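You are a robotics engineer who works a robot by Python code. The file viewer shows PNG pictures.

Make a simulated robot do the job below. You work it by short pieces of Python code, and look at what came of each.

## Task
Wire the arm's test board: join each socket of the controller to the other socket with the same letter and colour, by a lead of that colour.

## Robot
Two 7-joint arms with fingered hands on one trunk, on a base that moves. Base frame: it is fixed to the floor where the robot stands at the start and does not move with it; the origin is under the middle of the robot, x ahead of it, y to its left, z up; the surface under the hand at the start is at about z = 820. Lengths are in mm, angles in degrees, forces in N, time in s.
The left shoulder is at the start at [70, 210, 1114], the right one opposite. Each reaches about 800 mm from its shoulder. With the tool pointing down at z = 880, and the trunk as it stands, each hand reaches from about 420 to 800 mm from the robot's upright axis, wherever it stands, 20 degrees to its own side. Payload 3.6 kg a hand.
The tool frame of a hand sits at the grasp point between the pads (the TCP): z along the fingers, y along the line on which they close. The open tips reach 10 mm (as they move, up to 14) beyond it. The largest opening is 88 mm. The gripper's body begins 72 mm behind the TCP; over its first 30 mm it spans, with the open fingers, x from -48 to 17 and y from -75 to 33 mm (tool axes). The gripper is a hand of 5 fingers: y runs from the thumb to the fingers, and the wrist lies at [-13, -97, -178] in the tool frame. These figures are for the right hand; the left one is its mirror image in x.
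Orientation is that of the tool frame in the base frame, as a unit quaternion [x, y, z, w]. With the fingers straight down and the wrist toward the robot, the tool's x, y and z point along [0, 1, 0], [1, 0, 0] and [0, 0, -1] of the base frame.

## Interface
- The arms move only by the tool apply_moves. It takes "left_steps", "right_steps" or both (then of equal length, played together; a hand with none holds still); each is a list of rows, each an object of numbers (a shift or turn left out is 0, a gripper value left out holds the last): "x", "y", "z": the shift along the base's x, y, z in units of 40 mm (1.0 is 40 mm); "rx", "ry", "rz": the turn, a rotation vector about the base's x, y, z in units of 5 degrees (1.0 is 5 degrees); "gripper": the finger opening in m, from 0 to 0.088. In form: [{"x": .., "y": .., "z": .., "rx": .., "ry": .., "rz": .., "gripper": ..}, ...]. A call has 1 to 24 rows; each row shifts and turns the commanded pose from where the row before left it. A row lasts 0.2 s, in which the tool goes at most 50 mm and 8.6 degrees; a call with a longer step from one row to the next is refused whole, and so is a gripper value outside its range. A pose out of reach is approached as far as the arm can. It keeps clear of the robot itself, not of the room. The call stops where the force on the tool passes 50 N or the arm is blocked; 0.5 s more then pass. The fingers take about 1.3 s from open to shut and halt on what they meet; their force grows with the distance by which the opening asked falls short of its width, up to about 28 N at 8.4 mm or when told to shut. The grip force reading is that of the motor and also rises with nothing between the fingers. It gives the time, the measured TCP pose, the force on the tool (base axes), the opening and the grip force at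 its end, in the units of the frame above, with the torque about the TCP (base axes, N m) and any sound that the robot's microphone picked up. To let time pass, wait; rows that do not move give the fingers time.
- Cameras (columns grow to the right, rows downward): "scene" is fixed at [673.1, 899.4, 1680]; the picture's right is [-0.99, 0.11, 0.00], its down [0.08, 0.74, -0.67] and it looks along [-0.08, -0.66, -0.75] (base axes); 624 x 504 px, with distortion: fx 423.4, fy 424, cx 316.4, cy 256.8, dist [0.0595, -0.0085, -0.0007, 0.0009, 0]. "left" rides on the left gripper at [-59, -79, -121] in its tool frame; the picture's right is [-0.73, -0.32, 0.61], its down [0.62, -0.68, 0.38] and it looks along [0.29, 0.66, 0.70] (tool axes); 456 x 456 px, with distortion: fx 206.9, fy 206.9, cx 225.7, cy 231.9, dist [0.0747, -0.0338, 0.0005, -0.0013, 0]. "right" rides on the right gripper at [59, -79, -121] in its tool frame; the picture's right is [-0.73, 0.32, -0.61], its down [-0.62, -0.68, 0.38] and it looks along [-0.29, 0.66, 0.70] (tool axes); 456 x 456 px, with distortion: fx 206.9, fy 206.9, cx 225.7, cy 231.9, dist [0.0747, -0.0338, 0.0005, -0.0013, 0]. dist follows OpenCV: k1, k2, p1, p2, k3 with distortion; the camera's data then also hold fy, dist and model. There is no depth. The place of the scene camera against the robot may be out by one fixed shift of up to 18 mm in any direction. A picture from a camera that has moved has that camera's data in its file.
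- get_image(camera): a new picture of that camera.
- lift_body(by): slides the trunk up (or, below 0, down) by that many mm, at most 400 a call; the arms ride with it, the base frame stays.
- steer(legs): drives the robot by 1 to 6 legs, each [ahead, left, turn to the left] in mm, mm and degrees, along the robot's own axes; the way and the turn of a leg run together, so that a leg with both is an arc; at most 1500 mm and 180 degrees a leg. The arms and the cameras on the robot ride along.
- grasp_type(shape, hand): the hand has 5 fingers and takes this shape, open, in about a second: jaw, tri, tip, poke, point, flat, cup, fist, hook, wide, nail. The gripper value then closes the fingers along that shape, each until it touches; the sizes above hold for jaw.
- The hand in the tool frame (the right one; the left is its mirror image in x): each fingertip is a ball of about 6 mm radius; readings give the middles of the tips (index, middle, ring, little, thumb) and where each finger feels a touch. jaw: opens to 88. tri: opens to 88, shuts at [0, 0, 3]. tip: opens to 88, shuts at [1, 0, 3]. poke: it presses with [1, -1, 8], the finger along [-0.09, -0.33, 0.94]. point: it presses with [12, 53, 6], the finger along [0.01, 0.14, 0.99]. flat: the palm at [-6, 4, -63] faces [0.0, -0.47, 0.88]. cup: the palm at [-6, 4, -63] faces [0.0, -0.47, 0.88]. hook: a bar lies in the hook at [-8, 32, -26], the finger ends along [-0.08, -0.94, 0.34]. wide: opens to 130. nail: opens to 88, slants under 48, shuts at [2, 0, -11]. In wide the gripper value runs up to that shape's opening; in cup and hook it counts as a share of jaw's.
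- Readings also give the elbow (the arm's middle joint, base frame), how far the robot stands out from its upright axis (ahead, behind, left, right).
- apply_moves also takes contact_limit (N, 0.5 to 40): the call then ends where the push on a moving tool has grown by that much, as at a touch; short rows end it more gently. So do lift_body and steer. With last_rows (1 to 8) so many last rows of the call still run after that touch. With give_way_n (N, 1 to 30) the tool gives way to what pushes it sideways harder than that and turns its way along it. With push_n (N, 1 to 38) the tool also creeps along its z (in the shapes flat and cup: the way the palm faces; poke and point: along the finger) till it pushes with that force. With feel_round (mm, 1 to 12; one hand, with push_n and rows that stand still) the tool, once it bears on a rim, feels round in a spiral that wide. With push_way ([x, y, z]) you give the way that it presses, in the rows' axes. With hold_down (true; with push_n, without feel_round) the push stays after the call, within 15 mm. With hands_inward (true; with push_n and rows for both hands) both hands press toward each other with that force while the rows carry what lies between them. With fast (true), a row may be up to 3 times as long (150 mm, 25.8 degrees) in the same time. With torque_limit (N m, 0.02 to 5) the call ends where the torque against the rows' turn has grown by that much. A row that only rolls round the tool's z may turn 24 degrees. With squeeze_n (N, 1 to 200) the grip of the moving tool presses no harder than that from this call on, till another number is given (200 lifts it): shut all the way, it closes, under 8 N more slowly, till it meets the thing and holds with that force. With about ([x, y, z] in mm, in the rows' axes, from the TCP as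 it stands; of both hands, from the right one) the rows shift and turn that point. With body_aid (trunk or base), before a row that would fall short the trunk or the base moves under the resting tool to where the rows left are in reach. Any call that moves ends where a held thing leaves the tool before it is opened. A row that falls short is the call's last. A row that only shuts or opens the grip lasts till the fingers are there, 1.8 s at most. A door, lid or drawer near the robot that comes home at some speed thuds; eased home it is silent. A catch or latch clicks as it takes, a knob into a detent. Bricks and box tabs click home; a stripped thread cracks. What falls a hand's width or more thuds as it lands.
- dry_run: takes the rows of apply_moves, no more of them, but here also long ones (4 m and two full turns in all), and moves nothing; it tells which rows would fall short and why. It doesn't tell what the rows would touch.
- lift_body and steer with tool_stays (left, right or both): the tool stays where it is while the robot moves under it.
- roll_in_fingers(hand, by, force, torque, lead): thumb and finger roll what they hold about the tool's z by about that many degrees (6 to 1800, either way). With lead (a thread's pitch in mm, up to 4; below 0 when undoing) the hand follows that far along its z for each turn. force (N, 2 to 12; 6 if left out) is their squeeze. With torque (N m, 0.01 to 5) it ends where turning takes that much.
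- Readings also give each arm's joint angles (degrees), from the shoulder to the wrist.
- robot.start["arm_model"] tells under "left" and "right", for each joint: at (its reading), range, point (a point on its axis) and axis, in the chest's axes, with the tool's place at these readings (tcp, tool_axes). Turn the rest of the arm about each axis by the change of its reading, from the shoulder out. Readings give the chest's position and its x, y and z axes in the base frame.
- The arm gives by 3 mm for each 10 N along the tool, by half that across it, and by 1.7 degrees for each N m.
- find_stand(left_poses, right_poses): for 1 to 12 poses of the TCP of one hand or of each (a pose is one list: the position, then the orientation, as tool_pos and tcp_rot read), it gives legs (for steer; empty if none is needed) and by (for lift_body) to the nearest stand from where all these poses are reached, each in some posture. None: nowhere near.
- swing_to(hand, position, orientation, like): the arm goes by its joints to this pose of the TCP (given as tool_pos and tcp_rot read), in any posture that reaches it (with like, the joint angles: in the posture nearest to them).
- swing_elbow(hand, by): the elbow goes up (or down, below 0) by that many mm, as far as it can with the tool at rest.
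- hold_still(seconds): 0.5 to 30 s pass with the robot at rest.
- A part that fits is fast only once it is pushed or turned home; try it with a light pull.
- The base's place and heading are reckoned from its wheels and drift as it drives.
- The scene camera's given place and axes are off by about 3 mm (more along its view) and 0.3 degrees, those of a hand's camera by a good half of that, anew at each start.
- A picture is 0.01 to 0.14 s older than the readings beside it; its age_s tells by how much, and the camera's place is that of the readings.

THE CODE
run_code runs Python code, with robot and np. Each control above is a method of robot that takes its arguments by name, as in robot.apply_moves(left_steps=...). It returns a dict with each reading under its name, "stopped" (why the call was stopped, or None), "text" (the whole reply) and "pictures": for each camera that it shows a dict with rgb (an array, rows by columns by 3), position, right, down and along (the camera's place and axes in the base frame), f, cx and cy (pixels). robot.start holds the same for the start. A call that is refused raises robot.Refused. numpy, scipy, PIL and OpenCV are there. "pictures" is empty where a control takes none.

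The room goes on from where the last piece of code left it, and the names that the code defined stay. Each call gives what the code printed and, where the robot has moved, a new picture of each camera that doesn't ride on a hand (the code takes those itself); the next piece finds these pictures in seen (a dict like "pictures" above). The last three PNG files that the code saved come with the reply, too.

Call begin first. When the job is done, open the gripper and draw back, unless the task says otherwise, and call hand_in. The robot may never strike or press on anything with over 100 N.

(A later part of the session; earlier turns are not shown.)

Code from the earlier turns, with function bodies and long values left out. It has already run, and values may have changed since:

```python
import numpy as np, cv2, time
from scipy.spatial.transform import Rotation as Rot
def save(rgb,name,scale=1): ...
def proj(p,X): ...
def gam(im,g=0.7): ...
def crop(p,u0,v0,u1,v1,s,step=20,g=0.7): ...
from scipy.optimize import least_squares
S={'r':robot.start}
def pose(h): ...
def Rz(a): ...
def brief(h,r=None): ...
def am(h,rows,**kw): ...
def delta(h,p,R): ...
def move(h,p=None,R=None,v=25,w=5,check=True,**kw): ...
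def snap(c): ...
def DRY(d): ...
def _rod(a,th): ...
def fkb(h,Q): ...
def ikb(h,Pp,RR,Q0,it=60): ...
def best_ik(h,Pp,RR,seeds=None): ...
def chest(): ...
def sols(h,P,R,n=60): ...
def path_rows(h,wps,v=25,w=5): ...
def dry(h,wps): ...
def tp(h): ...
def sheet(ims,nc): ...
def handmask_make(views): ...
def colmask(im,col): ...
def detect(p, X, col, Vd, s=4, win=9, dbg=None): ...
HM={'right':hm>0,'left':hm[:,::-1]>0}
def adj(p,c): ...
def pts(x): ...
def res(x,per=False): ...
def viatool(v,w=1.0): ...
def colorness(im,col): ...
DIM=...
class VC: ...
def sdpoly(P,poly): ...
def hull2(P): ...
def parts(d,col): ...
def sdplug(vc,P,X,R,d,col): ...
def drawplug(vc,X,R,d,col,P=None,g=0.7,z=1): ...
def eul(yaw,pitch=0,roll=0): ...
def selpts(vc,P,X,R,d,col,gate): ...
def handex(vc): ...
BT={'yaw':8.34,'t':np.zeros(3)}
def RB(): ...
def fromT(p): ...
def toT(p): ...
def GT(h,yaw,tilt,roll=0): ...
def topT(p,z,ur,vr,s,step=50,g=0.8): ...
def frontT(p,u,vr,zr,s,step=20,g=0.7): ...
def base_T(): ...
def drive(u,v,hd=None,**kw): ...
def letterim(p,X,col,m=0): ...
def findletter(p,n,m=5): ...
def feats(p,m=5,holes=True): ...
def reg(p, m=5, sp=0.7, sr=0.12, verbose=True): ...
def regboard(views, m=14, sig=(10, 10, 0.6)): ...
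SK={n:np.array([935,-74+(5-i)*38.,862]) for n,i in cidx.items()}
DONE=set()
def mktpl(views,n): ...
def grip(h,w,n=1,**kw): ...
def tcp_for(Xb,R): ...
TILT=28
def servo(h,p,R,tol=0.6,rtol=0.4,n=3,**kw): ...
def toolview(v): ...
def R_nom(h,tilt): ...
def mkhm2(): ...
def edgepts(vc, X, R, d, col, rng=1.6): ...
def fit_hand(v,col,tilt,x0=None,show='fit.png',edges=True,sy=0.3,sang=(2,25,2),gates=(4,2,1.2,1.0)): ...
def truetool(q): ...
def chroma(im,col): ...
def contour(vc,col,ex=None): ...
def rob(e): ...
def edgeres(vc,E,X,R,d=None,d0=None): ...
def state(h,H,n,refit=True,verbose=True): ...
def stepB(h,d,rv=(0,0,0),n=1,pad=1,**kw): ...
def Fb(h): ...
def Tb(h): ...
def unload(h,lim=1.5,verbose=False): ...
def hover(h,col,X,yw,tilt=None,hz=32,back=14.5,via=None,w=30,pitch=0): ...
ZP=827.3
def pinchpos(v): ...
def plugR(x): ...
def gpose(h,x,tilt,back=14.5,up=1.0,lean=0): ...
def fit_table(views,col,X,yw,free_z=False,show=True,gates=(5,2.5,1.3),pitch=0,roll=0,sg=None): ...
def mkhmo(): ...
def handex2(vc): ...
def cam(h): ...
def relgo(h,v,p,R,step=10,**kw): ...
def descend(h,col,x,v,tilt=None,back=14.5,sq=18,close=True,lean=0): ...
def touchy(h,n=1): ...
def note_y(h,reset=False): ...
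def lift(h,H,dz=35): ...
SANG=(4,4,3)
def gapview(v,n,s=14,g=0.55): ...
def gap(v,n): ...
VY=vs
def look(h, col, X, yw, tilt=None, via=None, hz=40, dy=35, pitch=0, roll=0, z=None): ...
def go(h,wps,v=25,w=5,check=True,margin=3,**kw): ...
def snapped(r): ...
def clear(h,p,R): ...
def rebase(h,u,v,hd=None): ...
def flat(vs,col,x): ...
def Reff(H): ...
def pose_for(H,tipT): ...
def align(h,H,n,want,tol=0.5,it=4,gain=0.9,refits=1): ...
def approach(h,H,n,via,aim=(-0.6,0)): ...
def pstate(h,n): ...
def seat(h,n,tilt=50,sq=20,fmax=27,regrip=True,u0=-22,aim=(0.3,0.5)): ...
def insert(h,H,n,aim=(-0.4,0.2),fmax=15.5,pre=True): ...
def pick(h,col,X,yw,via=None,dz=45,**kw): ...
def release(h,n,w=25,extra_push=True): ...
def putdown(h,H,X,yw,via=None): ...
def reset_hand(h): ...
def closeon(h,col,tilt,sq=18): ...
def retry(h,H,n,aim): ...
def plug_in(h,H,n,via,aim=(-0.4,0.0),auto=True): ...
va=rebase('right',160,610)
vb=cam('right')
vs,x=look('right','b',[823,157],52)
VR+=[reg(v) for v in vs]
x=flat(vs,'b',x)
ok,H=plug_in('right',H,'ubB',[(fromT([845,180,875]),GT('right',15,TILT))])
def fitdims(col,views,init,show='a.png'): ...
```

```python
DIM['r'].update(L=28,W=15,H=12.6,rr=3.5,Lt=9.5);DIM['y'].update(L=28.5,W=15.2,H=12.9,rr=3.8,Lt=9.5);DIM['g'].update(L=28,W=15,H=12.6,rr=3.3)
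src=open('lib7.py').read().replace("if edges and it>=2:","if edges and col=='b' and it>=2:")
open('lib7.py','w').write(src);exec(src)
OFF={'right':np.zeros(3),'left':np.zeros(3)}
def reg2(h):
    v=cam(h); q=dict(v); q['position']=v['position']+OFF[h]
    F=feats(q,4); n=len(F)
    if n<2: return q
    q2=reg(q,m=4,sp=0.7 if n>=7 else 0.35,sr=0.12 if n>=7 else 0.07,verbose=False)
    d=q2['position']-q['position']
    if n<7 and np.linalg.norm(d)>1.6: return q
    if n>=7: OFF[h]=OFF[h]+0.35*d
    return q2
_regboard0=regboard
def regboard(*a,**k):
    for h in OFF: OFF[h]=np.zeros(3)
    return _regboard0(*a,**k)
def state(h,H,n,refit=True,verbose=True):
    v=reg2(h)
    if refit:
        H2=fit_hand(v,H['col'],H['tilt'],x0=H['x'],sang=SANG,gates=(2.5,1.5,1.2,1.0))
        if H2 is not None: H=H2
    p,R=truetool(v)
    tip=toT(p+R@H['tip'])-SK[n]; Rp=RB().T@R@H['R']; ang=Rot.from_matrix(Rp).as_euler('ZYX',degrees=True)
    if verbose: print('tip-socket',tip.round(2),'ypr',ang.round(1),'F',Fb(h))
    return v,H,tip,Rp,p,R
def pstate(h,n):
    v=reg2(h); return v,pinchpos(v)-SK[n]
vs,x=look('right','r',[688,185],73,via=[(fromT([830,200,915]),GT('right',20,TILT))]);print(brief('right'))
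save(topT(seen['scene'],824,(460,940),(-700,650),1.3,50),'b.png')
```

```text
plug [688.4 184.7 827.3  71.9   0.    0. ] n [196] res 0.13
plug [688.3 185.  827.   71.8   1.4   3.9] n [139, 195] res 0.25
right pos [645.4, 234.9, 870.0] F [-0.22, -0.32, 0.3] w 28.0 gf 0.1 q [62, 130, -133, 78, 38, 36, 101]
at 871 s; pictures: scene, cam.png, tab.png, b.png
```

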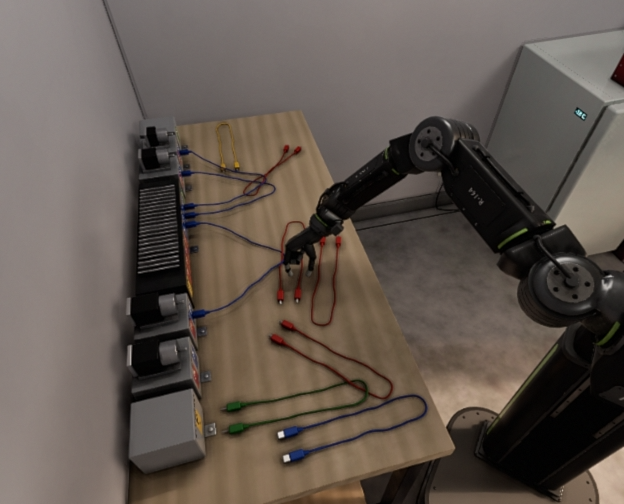

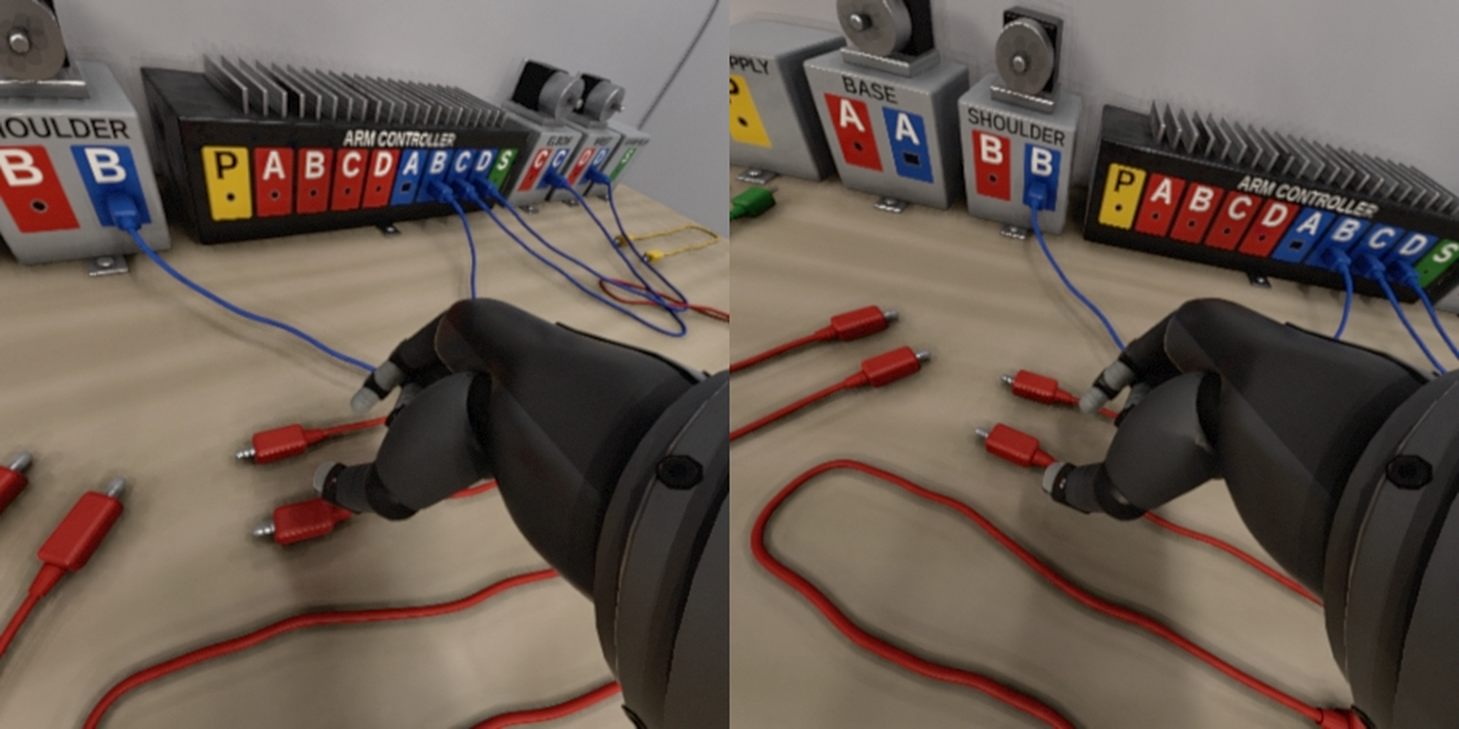

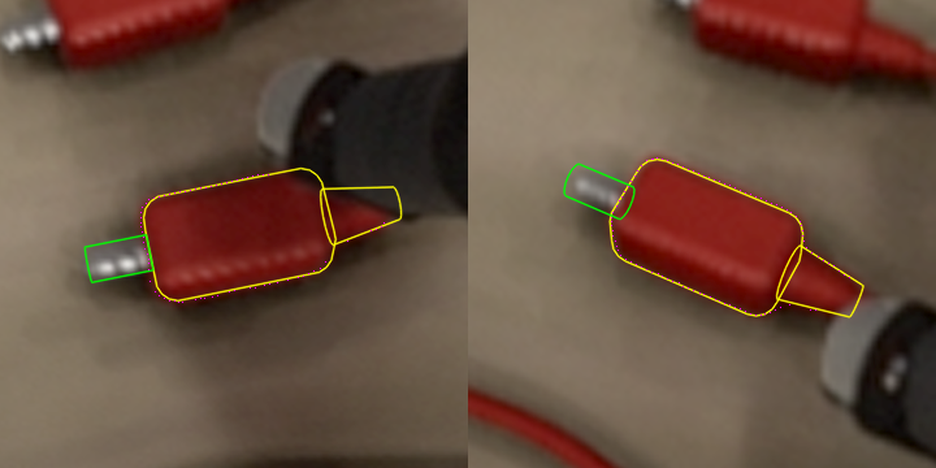

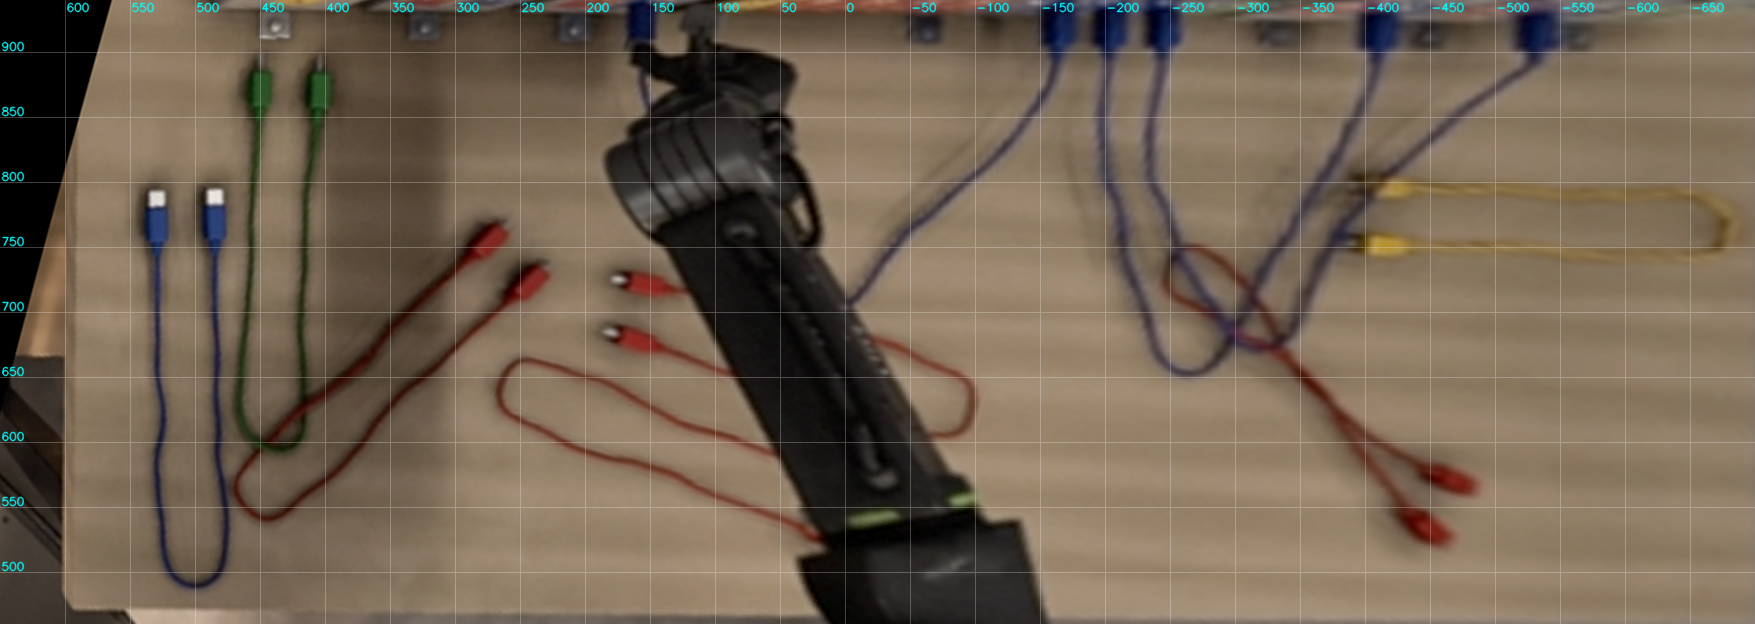

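```python
x=fit_table(vs[1:],'r',[728,163,827.3],78,gates=(10,6,3,1.5))
H=descend('right','r',x,vs[1]);H=lift('right',H,45)
assert S['r']['right_finger_force']>14
n='urB'
H=approach('right',H,n,[(fromT([800,215,885]),GT('right',30,TILT))],(-0.4,0))
```

```text
plug [729.2 178.9 827.3  78.2   0.   -0. ] n [202] res 0.19
plug [729.2 179.7 827.3  79.7   0.1   0. ] n [114] res 0.18
down [725.3 165.2 831.7] err [-0.4  0.9 -1.3] [-0.8  0.   0.6] w 28.0
right pos [694.0, 268.6, 831.6] F [0.09, 0.03, 0.21] w 6.2 gf 18.0 q [69, 118, -139, 67, 38, 39, 101] ['right_touch: [[0.7, 5.6, 4.0], -, -, -, [-0.3, -8.4, 2.1]]']
in hand [-14.   -0.9   2.5   4.2   0.5   0.3] tip(tool) [19.33 -2.66 16.35] n 77 0 res 0.19
[726.3 163.5 877.3] [ 0.1 -0.8 -0.3] gf 18.2 ['right_touch: [[1.1, 6.1, 3.7], -, -, -, [1.0, -8.9, 3.4]]']
in hand [-14.5  -1.2   2.5   1.6  -0.4   0.3] tip(tool) [20.1  -1.9  16.33] n 83 0 res 0.20
['right_touch: [[1.2, 6.0, 4.4], -, -, -, [-0.4, -8.6, 3.2]]']
right pos [840.4, 360.4, 867.5] F [0.24, -0.34, -0.28] w 6.1 gf 17.8 q [96, 105, -122, 81, 42, -64, 145]
reg n=8 rms 0.27 dpos [ 1.06 -0.24 -2.06] drot [-0.17 -0.04 -0.09]
board shift [-1.23  0.35  0.05] n [8] rms 0.29 view corr [[-0.4, 1.1, 1.4]]
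in hand [-14.9  -1.1   2.3  -1.2  -2.2   0.6] tip(tool) [20.98 -0.65 15.65] n 74 0 res 0.23
tip-socket [-24.13  -2.9   -0.46] ypr [-1.2 -2.1  0.4] F [ 0.2 -0.4 -0.3]
tip-socket [-13.6   -0.24  -1.04] ypr [-1.2 -2.1  0.5] F [ 0.7 -0.6  0.3]
tip-socket [-13.13   1.48  -0.42] ypr [-1.2 -2.   0.6] F [-0.8 -0.4 -0.4]
at 900 s; pictures: scene, pre.png, cam.png, fit.png
```

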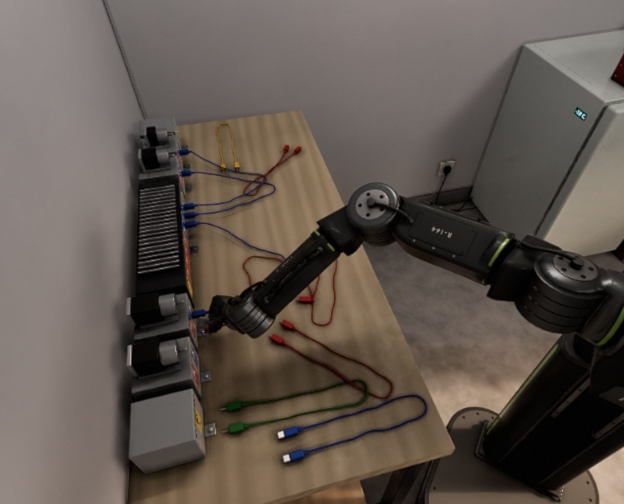

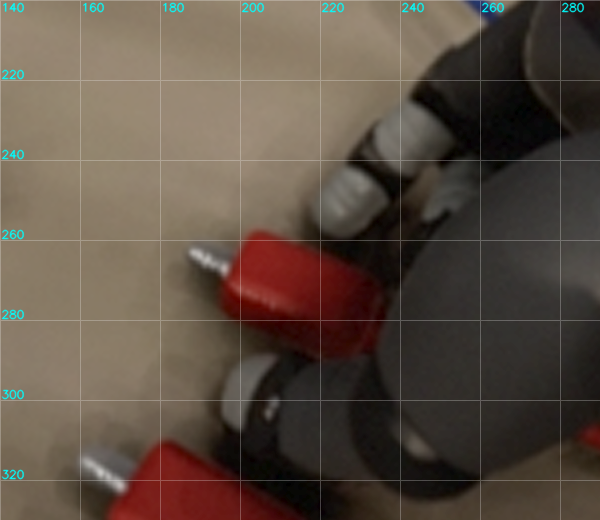

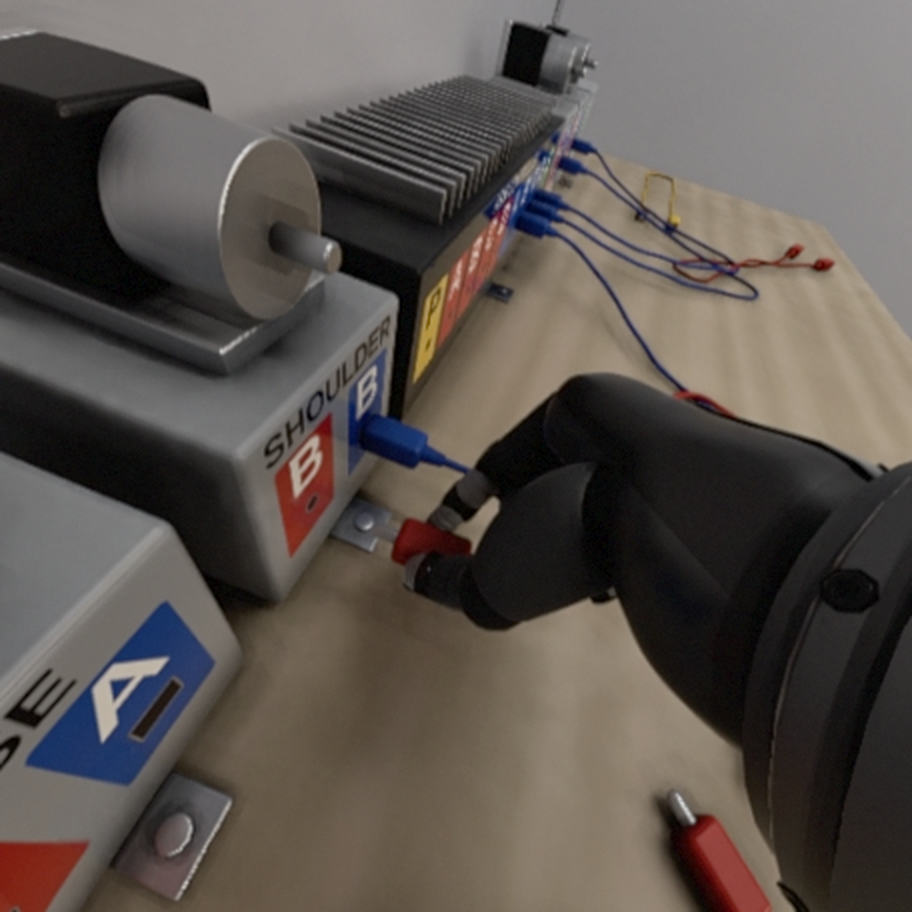

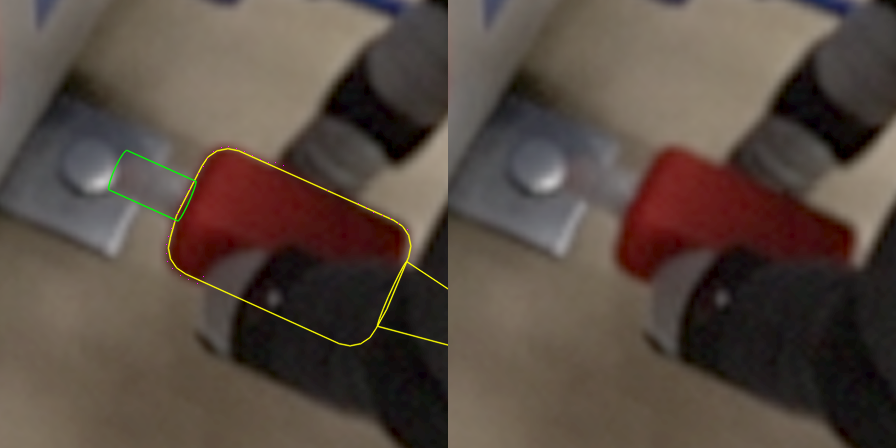

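```python
v=cam('right');q=reg(v,m=4)
for f in feats(q,3):
    nn=f[0][:-1]; o=findletter(q,nn,3) if f[0][-1]=='L' else None
    print(f[0],(proj(q,fromT(f[1]))-f[2]).round(2),o and (round(float(o[1]),2),o[2].round(1)))
save(frontT(q,935,(60,340),(835,915),5),'a.png')
```

```text
reg n=6 rms 0.38 dpos [ 0.98 -1.91 -1.36] drot [-0.15  0.   -0.06]
cyPL [ 0.28 -0.68] (0.81, array([ 0.6, -0.5]))
ubBL [-0.06  0.1 ] (0.86, array([-0.1,  0. ]))
urBL [-0.04 -0.01] (0.96, array([-0.1, -0.1]))
urBH [-0.78  0.66] None
ubAL [ 0.26 -0.16] (0.98, array([0.1, 0.1]))
ubAH [-0.06  0.04] None
at 902 s; pictures: a.png
```

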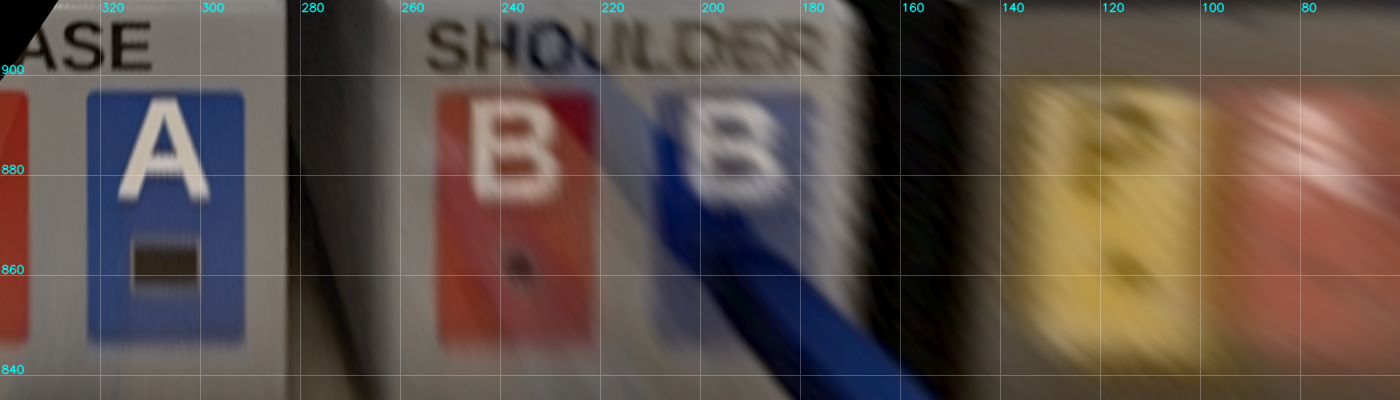

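```python
def svmin(p,X):
    Vd=RB()[:,1]; uv=proj(p,[X,X+Vd*5,X+np.array([0,0,5.])]); return np.linalg.svd((uv[1:]-uv[0])/5)[1][1]
def feats(p,m=5,holes=True):
    F=[]
    for n in SK:
        X=fromT(SK[n])
        if np.linalg.norm(X-p['position'])>380: continue
        sv=svmin(p,X+[0,0,24])
        if sv>0.2:
            o=findletter(p,n,m)
            if o is not None and o[1]>0.84: F.append((n+'L',SK[n]+np.array([0,0,24]),o[0]))
        if holes and n not in DONE and svmin(p,X)>(0.3 if n[1]=='b' else 0.42):
            d=detect(p,X,n[1],RB()[:,1],win=min(m,7))
            lo,hi={'b':(95,145),'r':(25,50),'y':(25,55),'g':(7,26)}[n[1]]
            if d and lo<d['area']<hi: F.append((n+'H',SK[n],d['hole']))
    return F
def reg2(h):
    v=cam(h); q=dict(v); q['position']=v['position']+OFF[h]
    F=feats(q,4); n=len(F)
    if n<2: return q
    good=n>=4
    q2=reg(q,m=4,sp=0.7 if good else 0.45,sr=0.1 if good else 0.07,verbose=False)
    d=q2['position']-q['position']
    if not good and np.linalg.norm(d)>2.0: return q
    OFF[h]=OFF[h]+(0.35 if good else 0.15)*d
    return q2
regboard([v],m=5)
ok,H,why,tip=insert('right',H,n,(-0.4,0))
```

```text
board shift [-1.01  2.41 -0.07] n [4] rms 0.07 view corr [[-0.2, 0.7, 0.8]]
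in hand [-14.6  -1.3   2.6   0.2  -2.4   0.9] tip(tool) [20.67 -1.39 15.72] n 89 0 res 0.26
tip-socket [-4.88  1.41  0.44] ypr [ 0.3 -2.3  1.1] F [-0.2  0.6  0.3]
tip-socket [-3.03 -0.41  0.13] ypr [ 0.3 -2.2  1.1] F [ 0.4  0.4 -1.2]
  tip [ 0.2 -0.6  0.9] F [ 0.1  0.3 -0.2] x (1.4, -1.2)  
  tip [-0.4 -1.   0.2] F [ 0.3  0.2 -0.1] x (0.9, 0.4)  
  tip [ 1.  -0.7 -0.3] F [-0.2  0.5 -0.5] x (1.2, -0.4)  
  tip [ 1.5 -0.3 -0.4] F [-2.  -0.5 -0.1] x (1.7, 1.0)  
  tip [ 4.2 -3.   0.2] F [-3.2 -2.  -0.9] x (1.5, 1.5)  
  tip [ 5.1 -1.1  0.9] F [-4.9 -2.3 -0.2] x (0.4, 1.0)  
  tip [ 6.6 -1.8  0.7] F [-7.  -2.2 -0.2] x (0.6, 1.0)  
  tip [ 7.3 -1.   2. ] F [-8.8 -3.3 -0.4] x (0.9, 1.0)  
  tip [ 7.6 -0.9  0.6] F [-10.6  -3.7   0.2] x (0.8, -0.1)  
  tip [ 8.8 -1.9  1.1] F [-11.6  -3.9   0.8] x (1.3, -1.2)  
  tip [12.1 -1.7 -0.3] F [-10.3  -4.6  -0.1] x (0.8, 0.1) SNAP
at 919 s; pictures: scene, fit.png, ins.png
```

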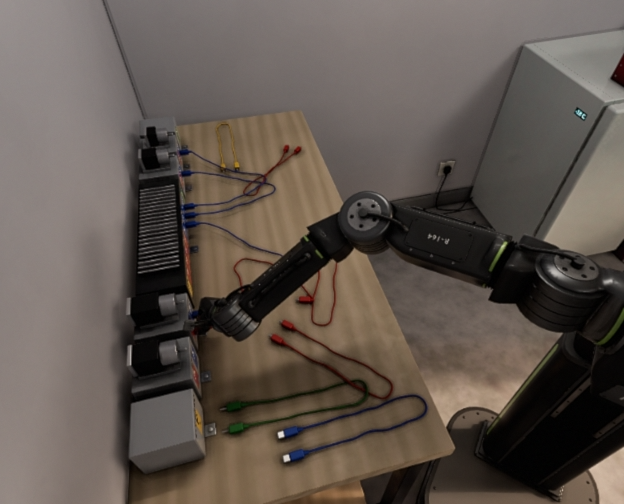

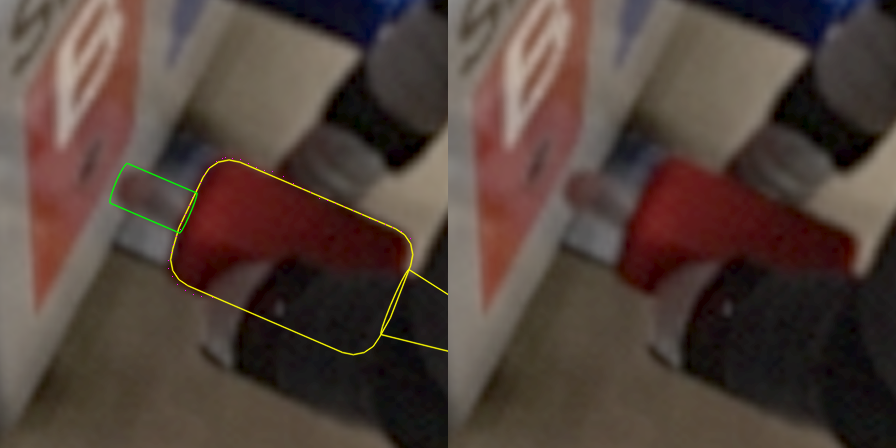

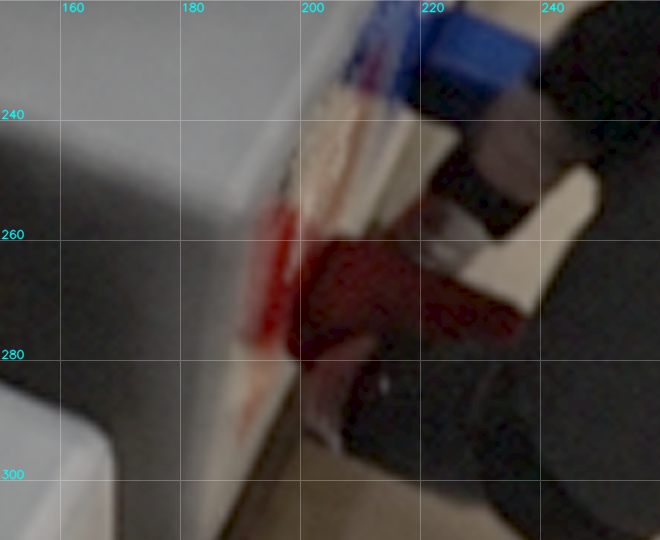

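```python
stepB('right',[0,-1.5,0],pad=2);print(Fb('right'))
release('right',n);DONE.add(n);grip('right',30)
def insert(h,H,n,aim=(-0.4,0.2),fmax=15.5,pre=True):
    if pre:
        v,_,tip,*_=state(h,H,n,refit=False,verbose=False)
        stepB(h,[-4.5-tip[0],aim[0]-tip[1],aim[1]-tip[2]],n=3)
        v,H=align(h,H,n,[-4.5,*aim],tol=0.6,it=3)
    ok=False; Lt=DIM[H['col']]['Lt']; why=''
    v,_,tip,Rp,p,R=state(h,H,n,refit=False,verbose=False)
    for i in range(30):
        F=Fb(h); d=np.array([1.5 if tip[0]<3 else 2.0,0,0])
        body=toT(p+R@(H['X']+H['R'][:,0]*H['x'][0]))-SK[n]
        ref=tip if tip[0]<2.5 else body
        el=np.array(aim)-ref[1:]
        d[1:]=np.clip(el*0.5,-0.7,0.7)*(np.abs(el)>0.45)
        if tip[0]<2.5 and F[0]<-1.5: d[1:]=np.clip(F[1:]*0.35,-0.7,0.7)*(np.abs(F[1:])>0.7)
        elif tip[0]>=2.5: d[1:]=np.where(np.abs(F[1:])>1.9,np.clip(F[1:]*0.25,-0.7,0.7),d[1:])
        r=stepB(h,d,pad=2); ok=snapped(r)
        v,_,tip,Rp,p,R=state(h,H,n,refit=False,verbose=False); y,t=touchy(h); F=Fb(h)
        print('  tip',tip.round(1),'F',F,'x',t and (t[0][0],t[4][0]),'SNAP' if ok else '',r['stopped'] or '')
        if ok or r['stopped']: break
        if tip[0]<2.8 and F[0]<-6.5: why='rim';break
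        if F[0]<-fmax or (t and abs(t[0][0]-t[4][0])>3.8) or tip[0]>Lt+5: why='force';break
    save(crop(v,*((150,220,260,310) if h=='right' else (192,220,302,310)),6,g=0.55),'ins.png')
    print(why)
    return ok,H,why,tip
def approach(h,H,n,via,aim=(-0.4,0),rereg=True):
    sg=1 if h=='right' else -1
    p,R=pose_for(H,SK[n]-[60,8*sg,-8]); R2=Rz(25*sg)@R
    r=go(h,via+[(p,R2)],v=18,w=4,contact_limit=4)
    if r['stopped']: raise RuntimeError('stopped on the way')
    am(h,[{}]); v1=cam(h)
    p,R=pose_for(H,SK[n]-[30,0,0])
    r=go(h,[(p,R)],v=18,w=4,contact_limit=4)
    if r['stopped']: raise RuntimeError('stopped on the way')
    am(h,[{}]);note_y(h);print(brief(h))
    v=cam(h); save(sheet([gam(k['rgb'],0.7) for k in (v1,v)],2),'cam.png',1.6)
    if rereg: regboard([v1,v],m=8,sig=(4,4,0.25))
    v,H=align(h,H,n,[-13,*aim],tol=0.9,it=2)
    return H
go('right',[(fromT([830,220,915]),GT('right',20,TILT)),(fromT([760,140,935]),GT('right',60,20))])
va=rebase('right',160,480)
save(gam(va['rgb'],0.7),'cam.png',2)
save(topT(va,826,(500,940),(-130,330),2.5,20),'a.png')
```

```text
[-11.1  -3.6  -0.8]
final push [-14.5  -2.1  -1.5]
no features
released; gap 1.3 []
base [157.  477.   45.3] None []
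board shift [ 1.61 -4.1   0.01] n [13] rms 0.07 view corr [[0.0, -0.0, -0.0]]
at 938 s; pictures: scene, rel.png, cam.png, a.png
```

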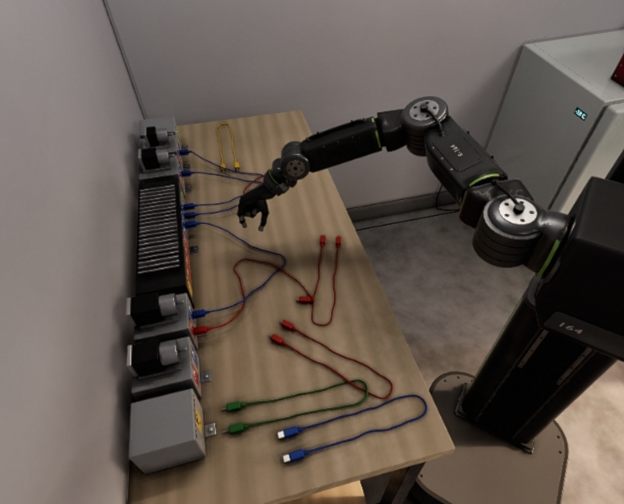

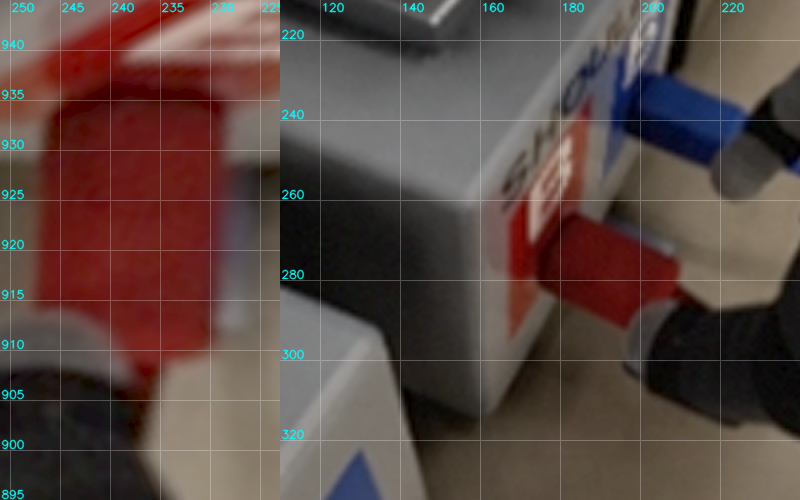

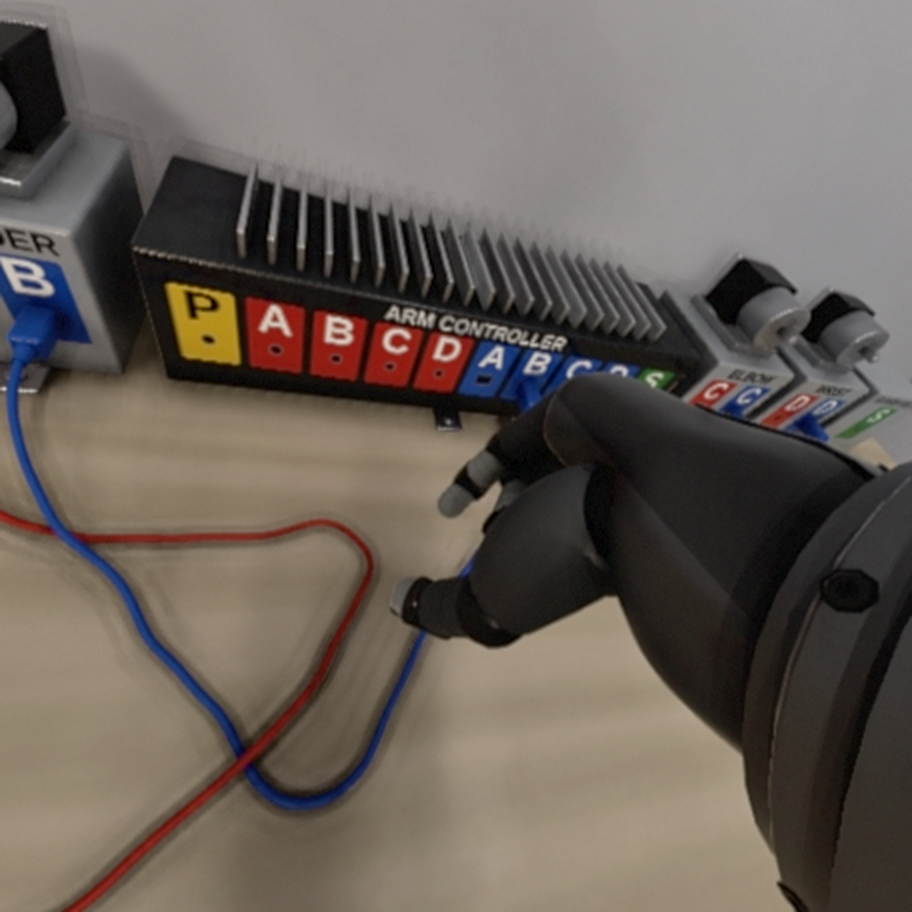

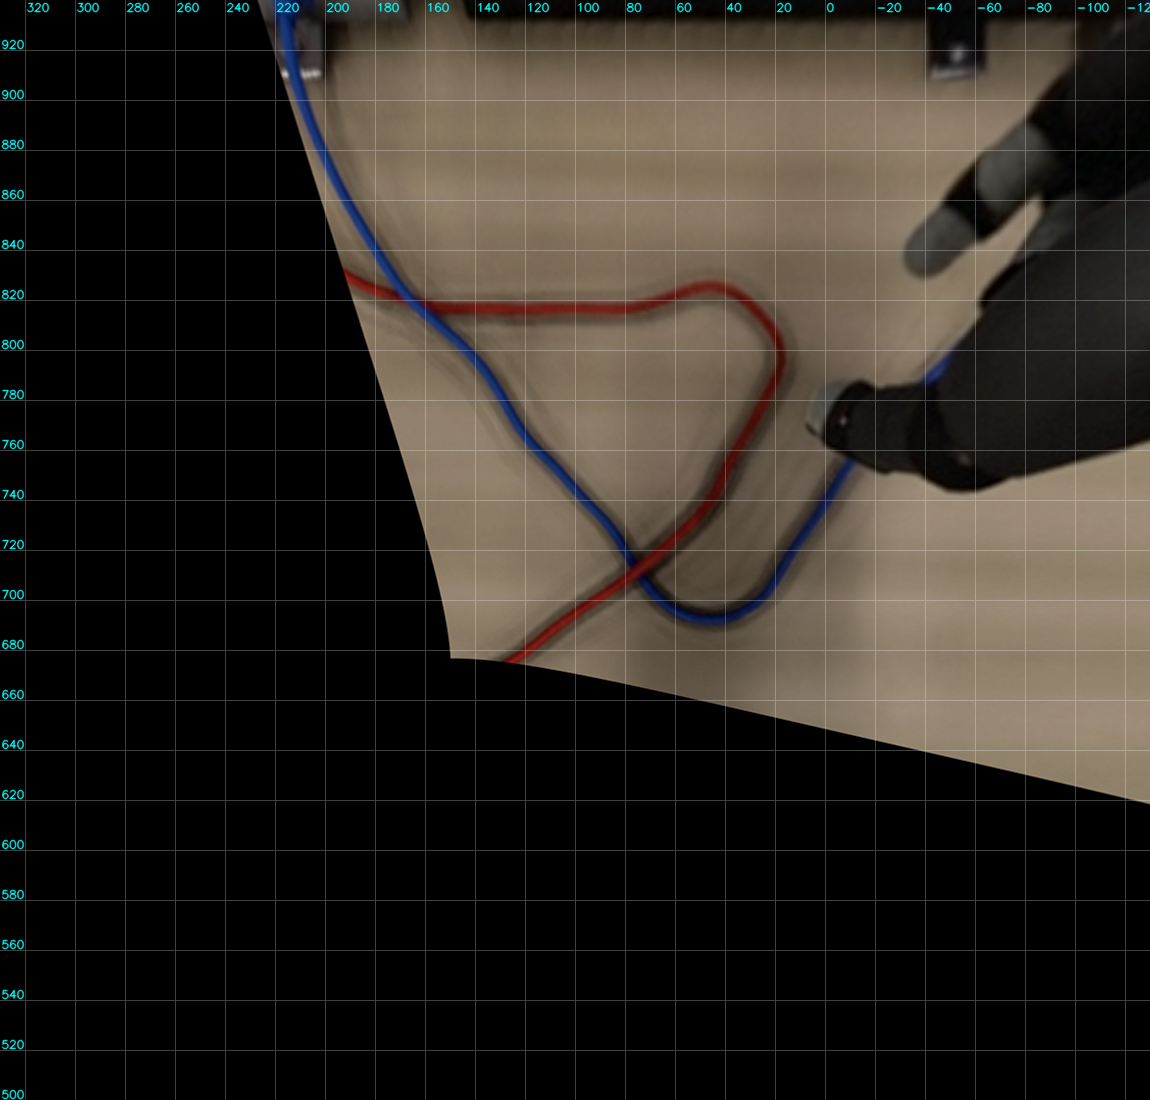

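```python
def scene_top(ur=(460,940),vr=(-700,650),s=1.3,name='b.png'):
    p=dict(snap('scene')); bt=dict(BT); BT.update(BT0); p['position']=p['position']+SOFF
    im=topT(p,827,ur,vr,s,50 if s<2.5 else 20); BT.update(bt); save(im,name); return p
BT0={'yaw':7.9,'t':np.zeros(3)}; SOFF=np.zeros(3)
ps=snap('scene')
# scene camera's shift from known plugs: green (880,..) unknown; use the red and yellow plug places measured by hand camera
bt=dict(BT);BT.update(BT0)
save(topT(ps,827,(560,820),(100,340),4,20),'a.png');BT.update(bt)
```

```text
at 940 s; pictures: a.png
```

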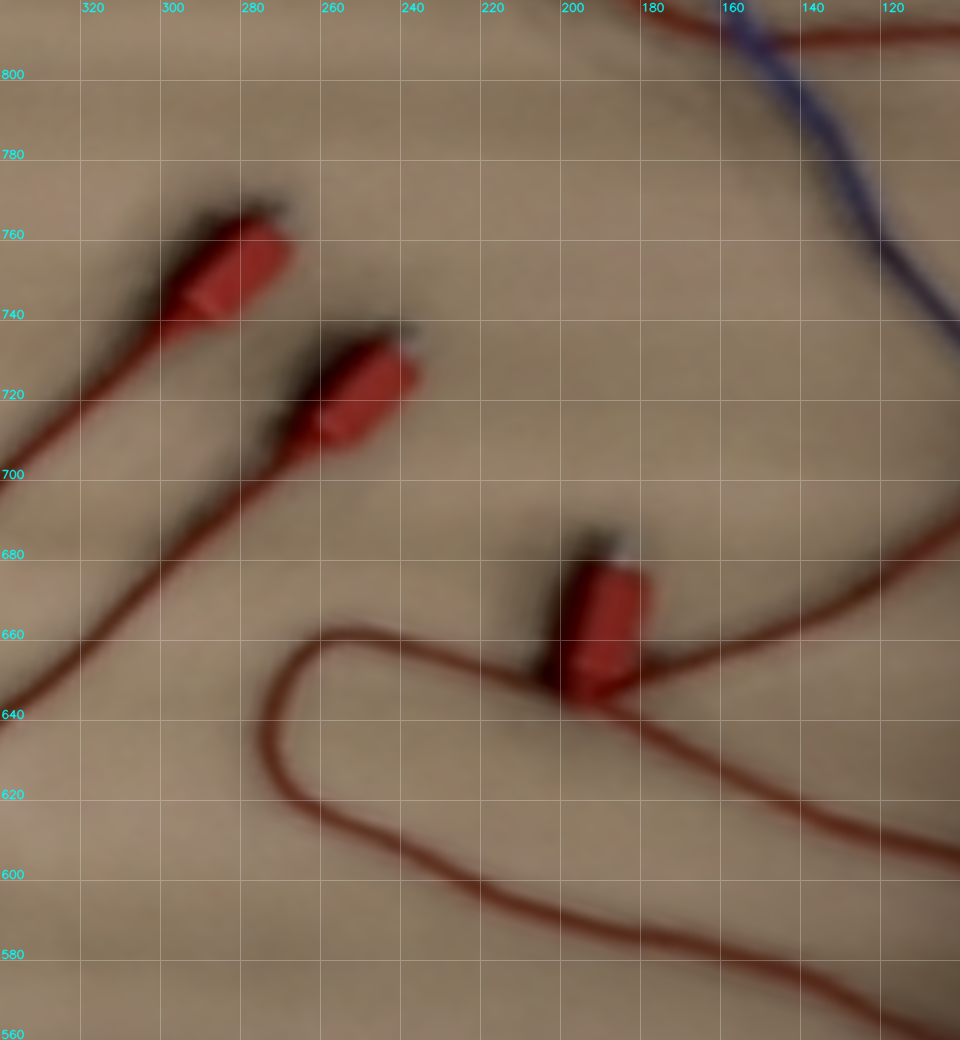

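```python
SOFF=Rz(7.9)@np.array([5.,0,0])
va=rebase('right',160,640)
print(tp('right'),brief('right'))
for yw in [23,-12]:
    print(dry('right',[(fromT([660,190,870]),GT('right',23,TILT)),(fromT([645,195,870]),GT('right',yw,TILT)),(fromT([672,190,832]),GT('right',yw,TILT))]))
```

```text
base [159.7 642.7  45.2] None []
board shift [-0.93  2.08  0.07] n [8] rms 0.17 view corr [[-0.1, 0.2, 0.3]]
[765.5 168.2 933.5] right pos [731.5, 278.2, 933.5] F [0.37, 0.3, 0.13] w 27.2 gf 0.1 q [83, 138, -104, 85, 104, -31, 22]
every row is in reach
every row is in reach
at 946 s; pictures: scene
```

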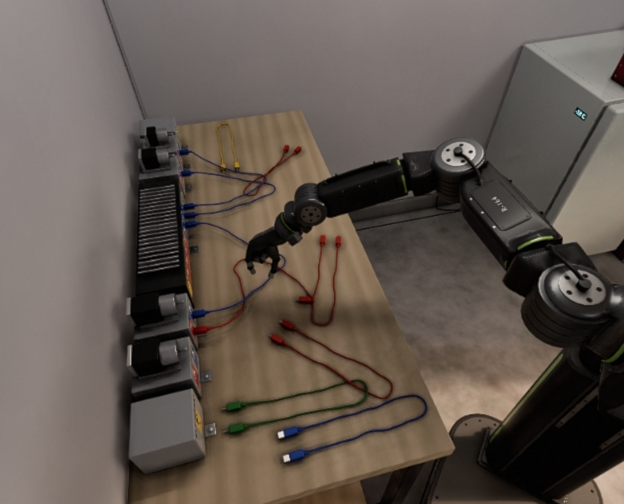

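```python
def look(h,col,X,yw,tilt=None,via=None,hz=40,dy=35,pitch=0,roll=0,z=None):
    tilt=TILT if tilt is None else tilt
    X=np.array([X[0],X[1],ZP if z is None else z],float); sgn=1 if h=='right' else -1
    if abs(S['r'][h+'_gripper_width']-30)>3.5: grip(h,30,squeeze_n=200)
    vs=[]
    for k,(dyw,off) in enumerate([(-sgn*dy,[-40,-sgn*22,0] if dy>0 else [-50,0,0]),(0,[-47,0,0])]):
        R=GT(h,yw+dyw,tilt); P=X+Rz(yw+(dyw if dy<0 else 0))@np.array(off,float)+[0,0,hz]
        if k==0 and P[0]>885: P[0]=885
        go(h,((via or []) if k==0 else [])+[(tcp_for(fromT(P),R),R)],v=20); am(h,[{}]); vs.append(cam(h))
    save(sheet([gam(v['rgb'],0.7) for v in vs],2),'cam.png',1.6)
    x=fit_table(vs[1:],col,X,yw,gates=(10,6,3),show=False,pitch=pitch,roll=roll)
    if x is None: return vs,None
    x=fit_table(vs,col,x[:3],x[3],free_z=True,gates=(4,2,1.2),pitch=pitch,roll=roll)
    return vs,x
vs,x=look('right','r',[684,187],-12,dy=-35);print(brief('right'))
```

```text
plug [686.3 187.7 827.3 -14.7   0.    0. ] n [173] res 0.52
plug [686.2 187.9 829.1 -17.5   0.6  -2. ] n [137, 147] res 0.29
right pos [598.8, 284.3, 870.6] F [-0.21, -0.39, 0.04] w 27.2 gf 0.1 q [69, 139, -120, 123, 28, -65, 172]
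at 954 s; pictures: scene, cam.png, tab.png
```

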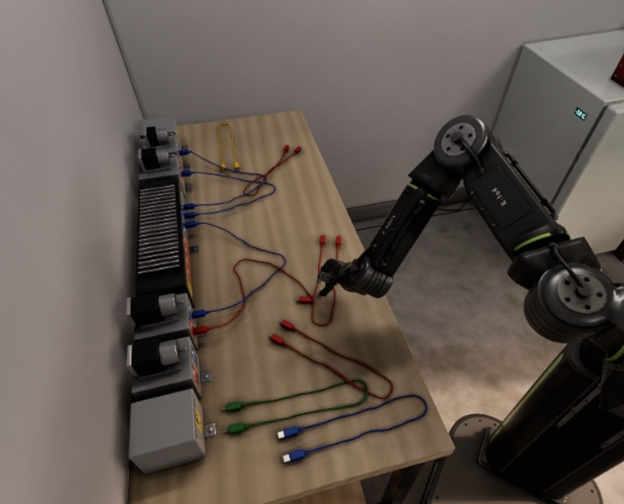

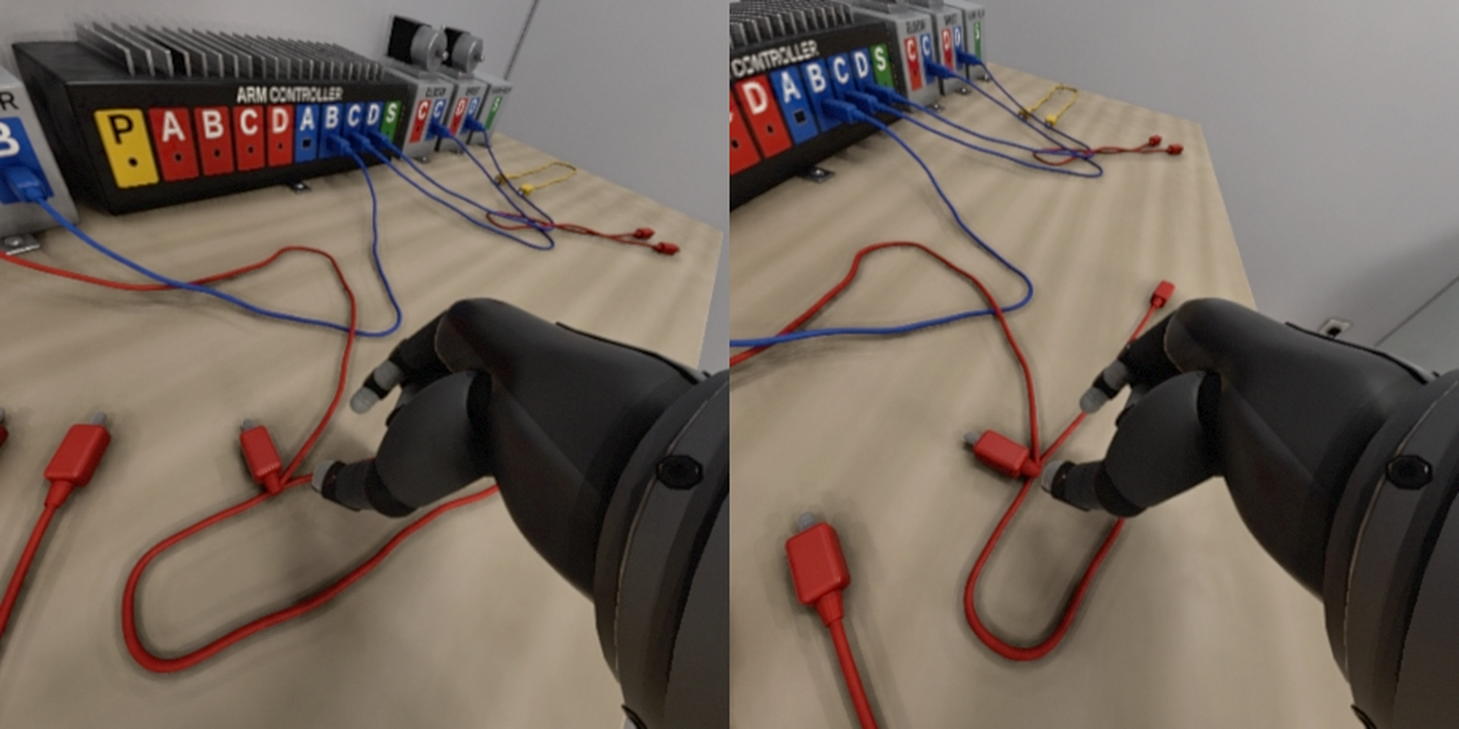

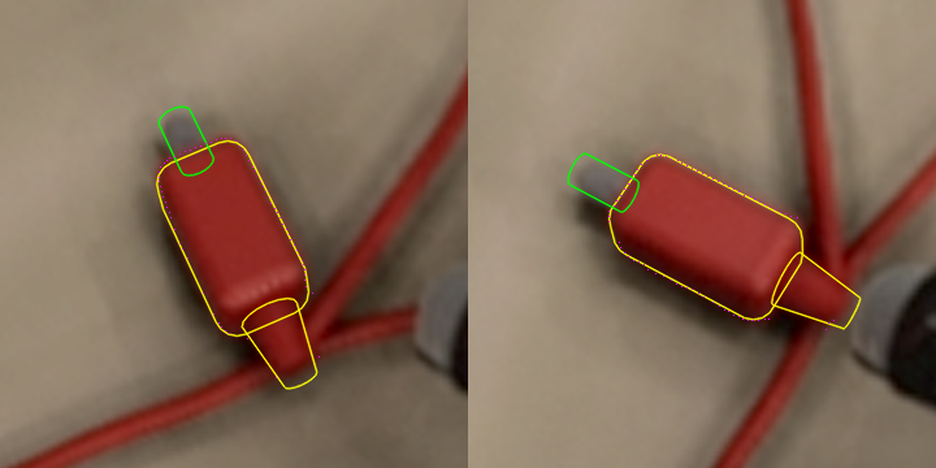

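```python
x1=fit_table(vs,'r',[686.2,187.9,828.5],-17,free_z=True,gates=(3,2,1.2),roll=90)
p0,R0=pose('right')
r=drive(160,720,tool_stays='right');print(tp('right'),brief('right'))
am('right',[{}]);v=cam('right');regboard([v])
```

```text
plug [686.  188.4 829.9 -16.   -1.6 103.6] n [141, 150] res 0.31
base [162.1 716.2  45.5] None []
[633.8 195.6 869.7] right pos [597.2, 285.6, 869.7] F [-0.1, 0.4, 0.5] w 27.2 gf 0.0 q [68, 140, -122, 109, 31, -50, 165]
no features
at 959 s; pictures: scene, tab.png
```

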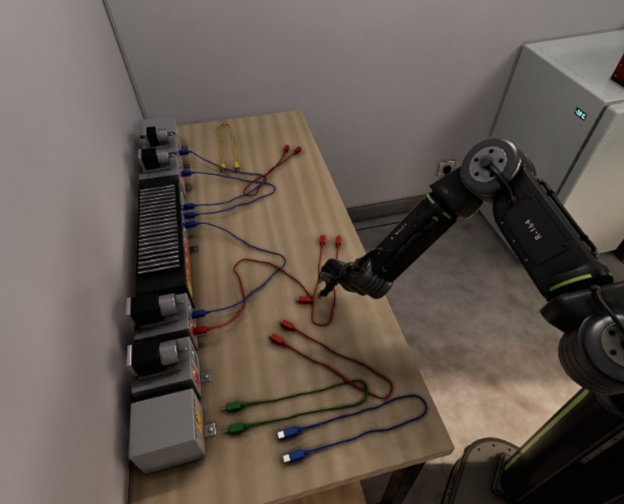

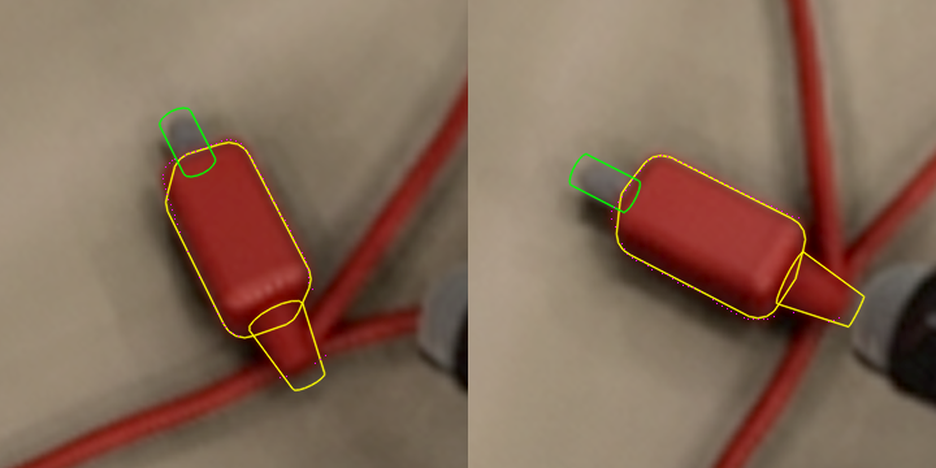

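```python
x=fit_table([v],'r',[686.2,187.9,827.6],-17,gates=(5,3,1.5,1.2))
H=descend('right','r',x,v,back=12.5);H=lift('right',H,45)
```

```text
plug [686.8 188.3 827.6 -16.9   0.    0. ] n [161] res 0.17
plug [686.8 188.2 827.6 -15.7   0.1   0. ] n [86] res 0.23
down [674.3 191.3 832.1] err [-1.   0.5 -0.2] [-0.3  0.2  0.7] w 27.2
right pos [638.0, 287.6, 832.2] F [-0.07, 0.08, 0.15] w 7.2 gf 18.1 q [84, 132, -130, 96, 31, -56, 162] ['right_touch: [[1.2, 8.2, 2.0], -, -, -, [-1.3, -6.9, 2.4]]']
in hand [-11.9   0.7   2.    3.8   0.5  -0. ] tip(tool) [17.85 -0.78 15.03] n 45 0 res 0.24
[674.6 192.1 878. ] [-0.3 -0.5 -0.5] gf 17.8 ['right_touch: [[0.7, 7.9, 3.9], -, -, -, [1.7, -6.8, 3.5]]']
in hand [-13.3   0.6   2.   -1.8  -1.8   0.1] tip(tool) [19.52  1.34 14.82] n 48 0 res 0.21
at 973 s; pictures: scene, tab.png, pre.png, fit.png
```

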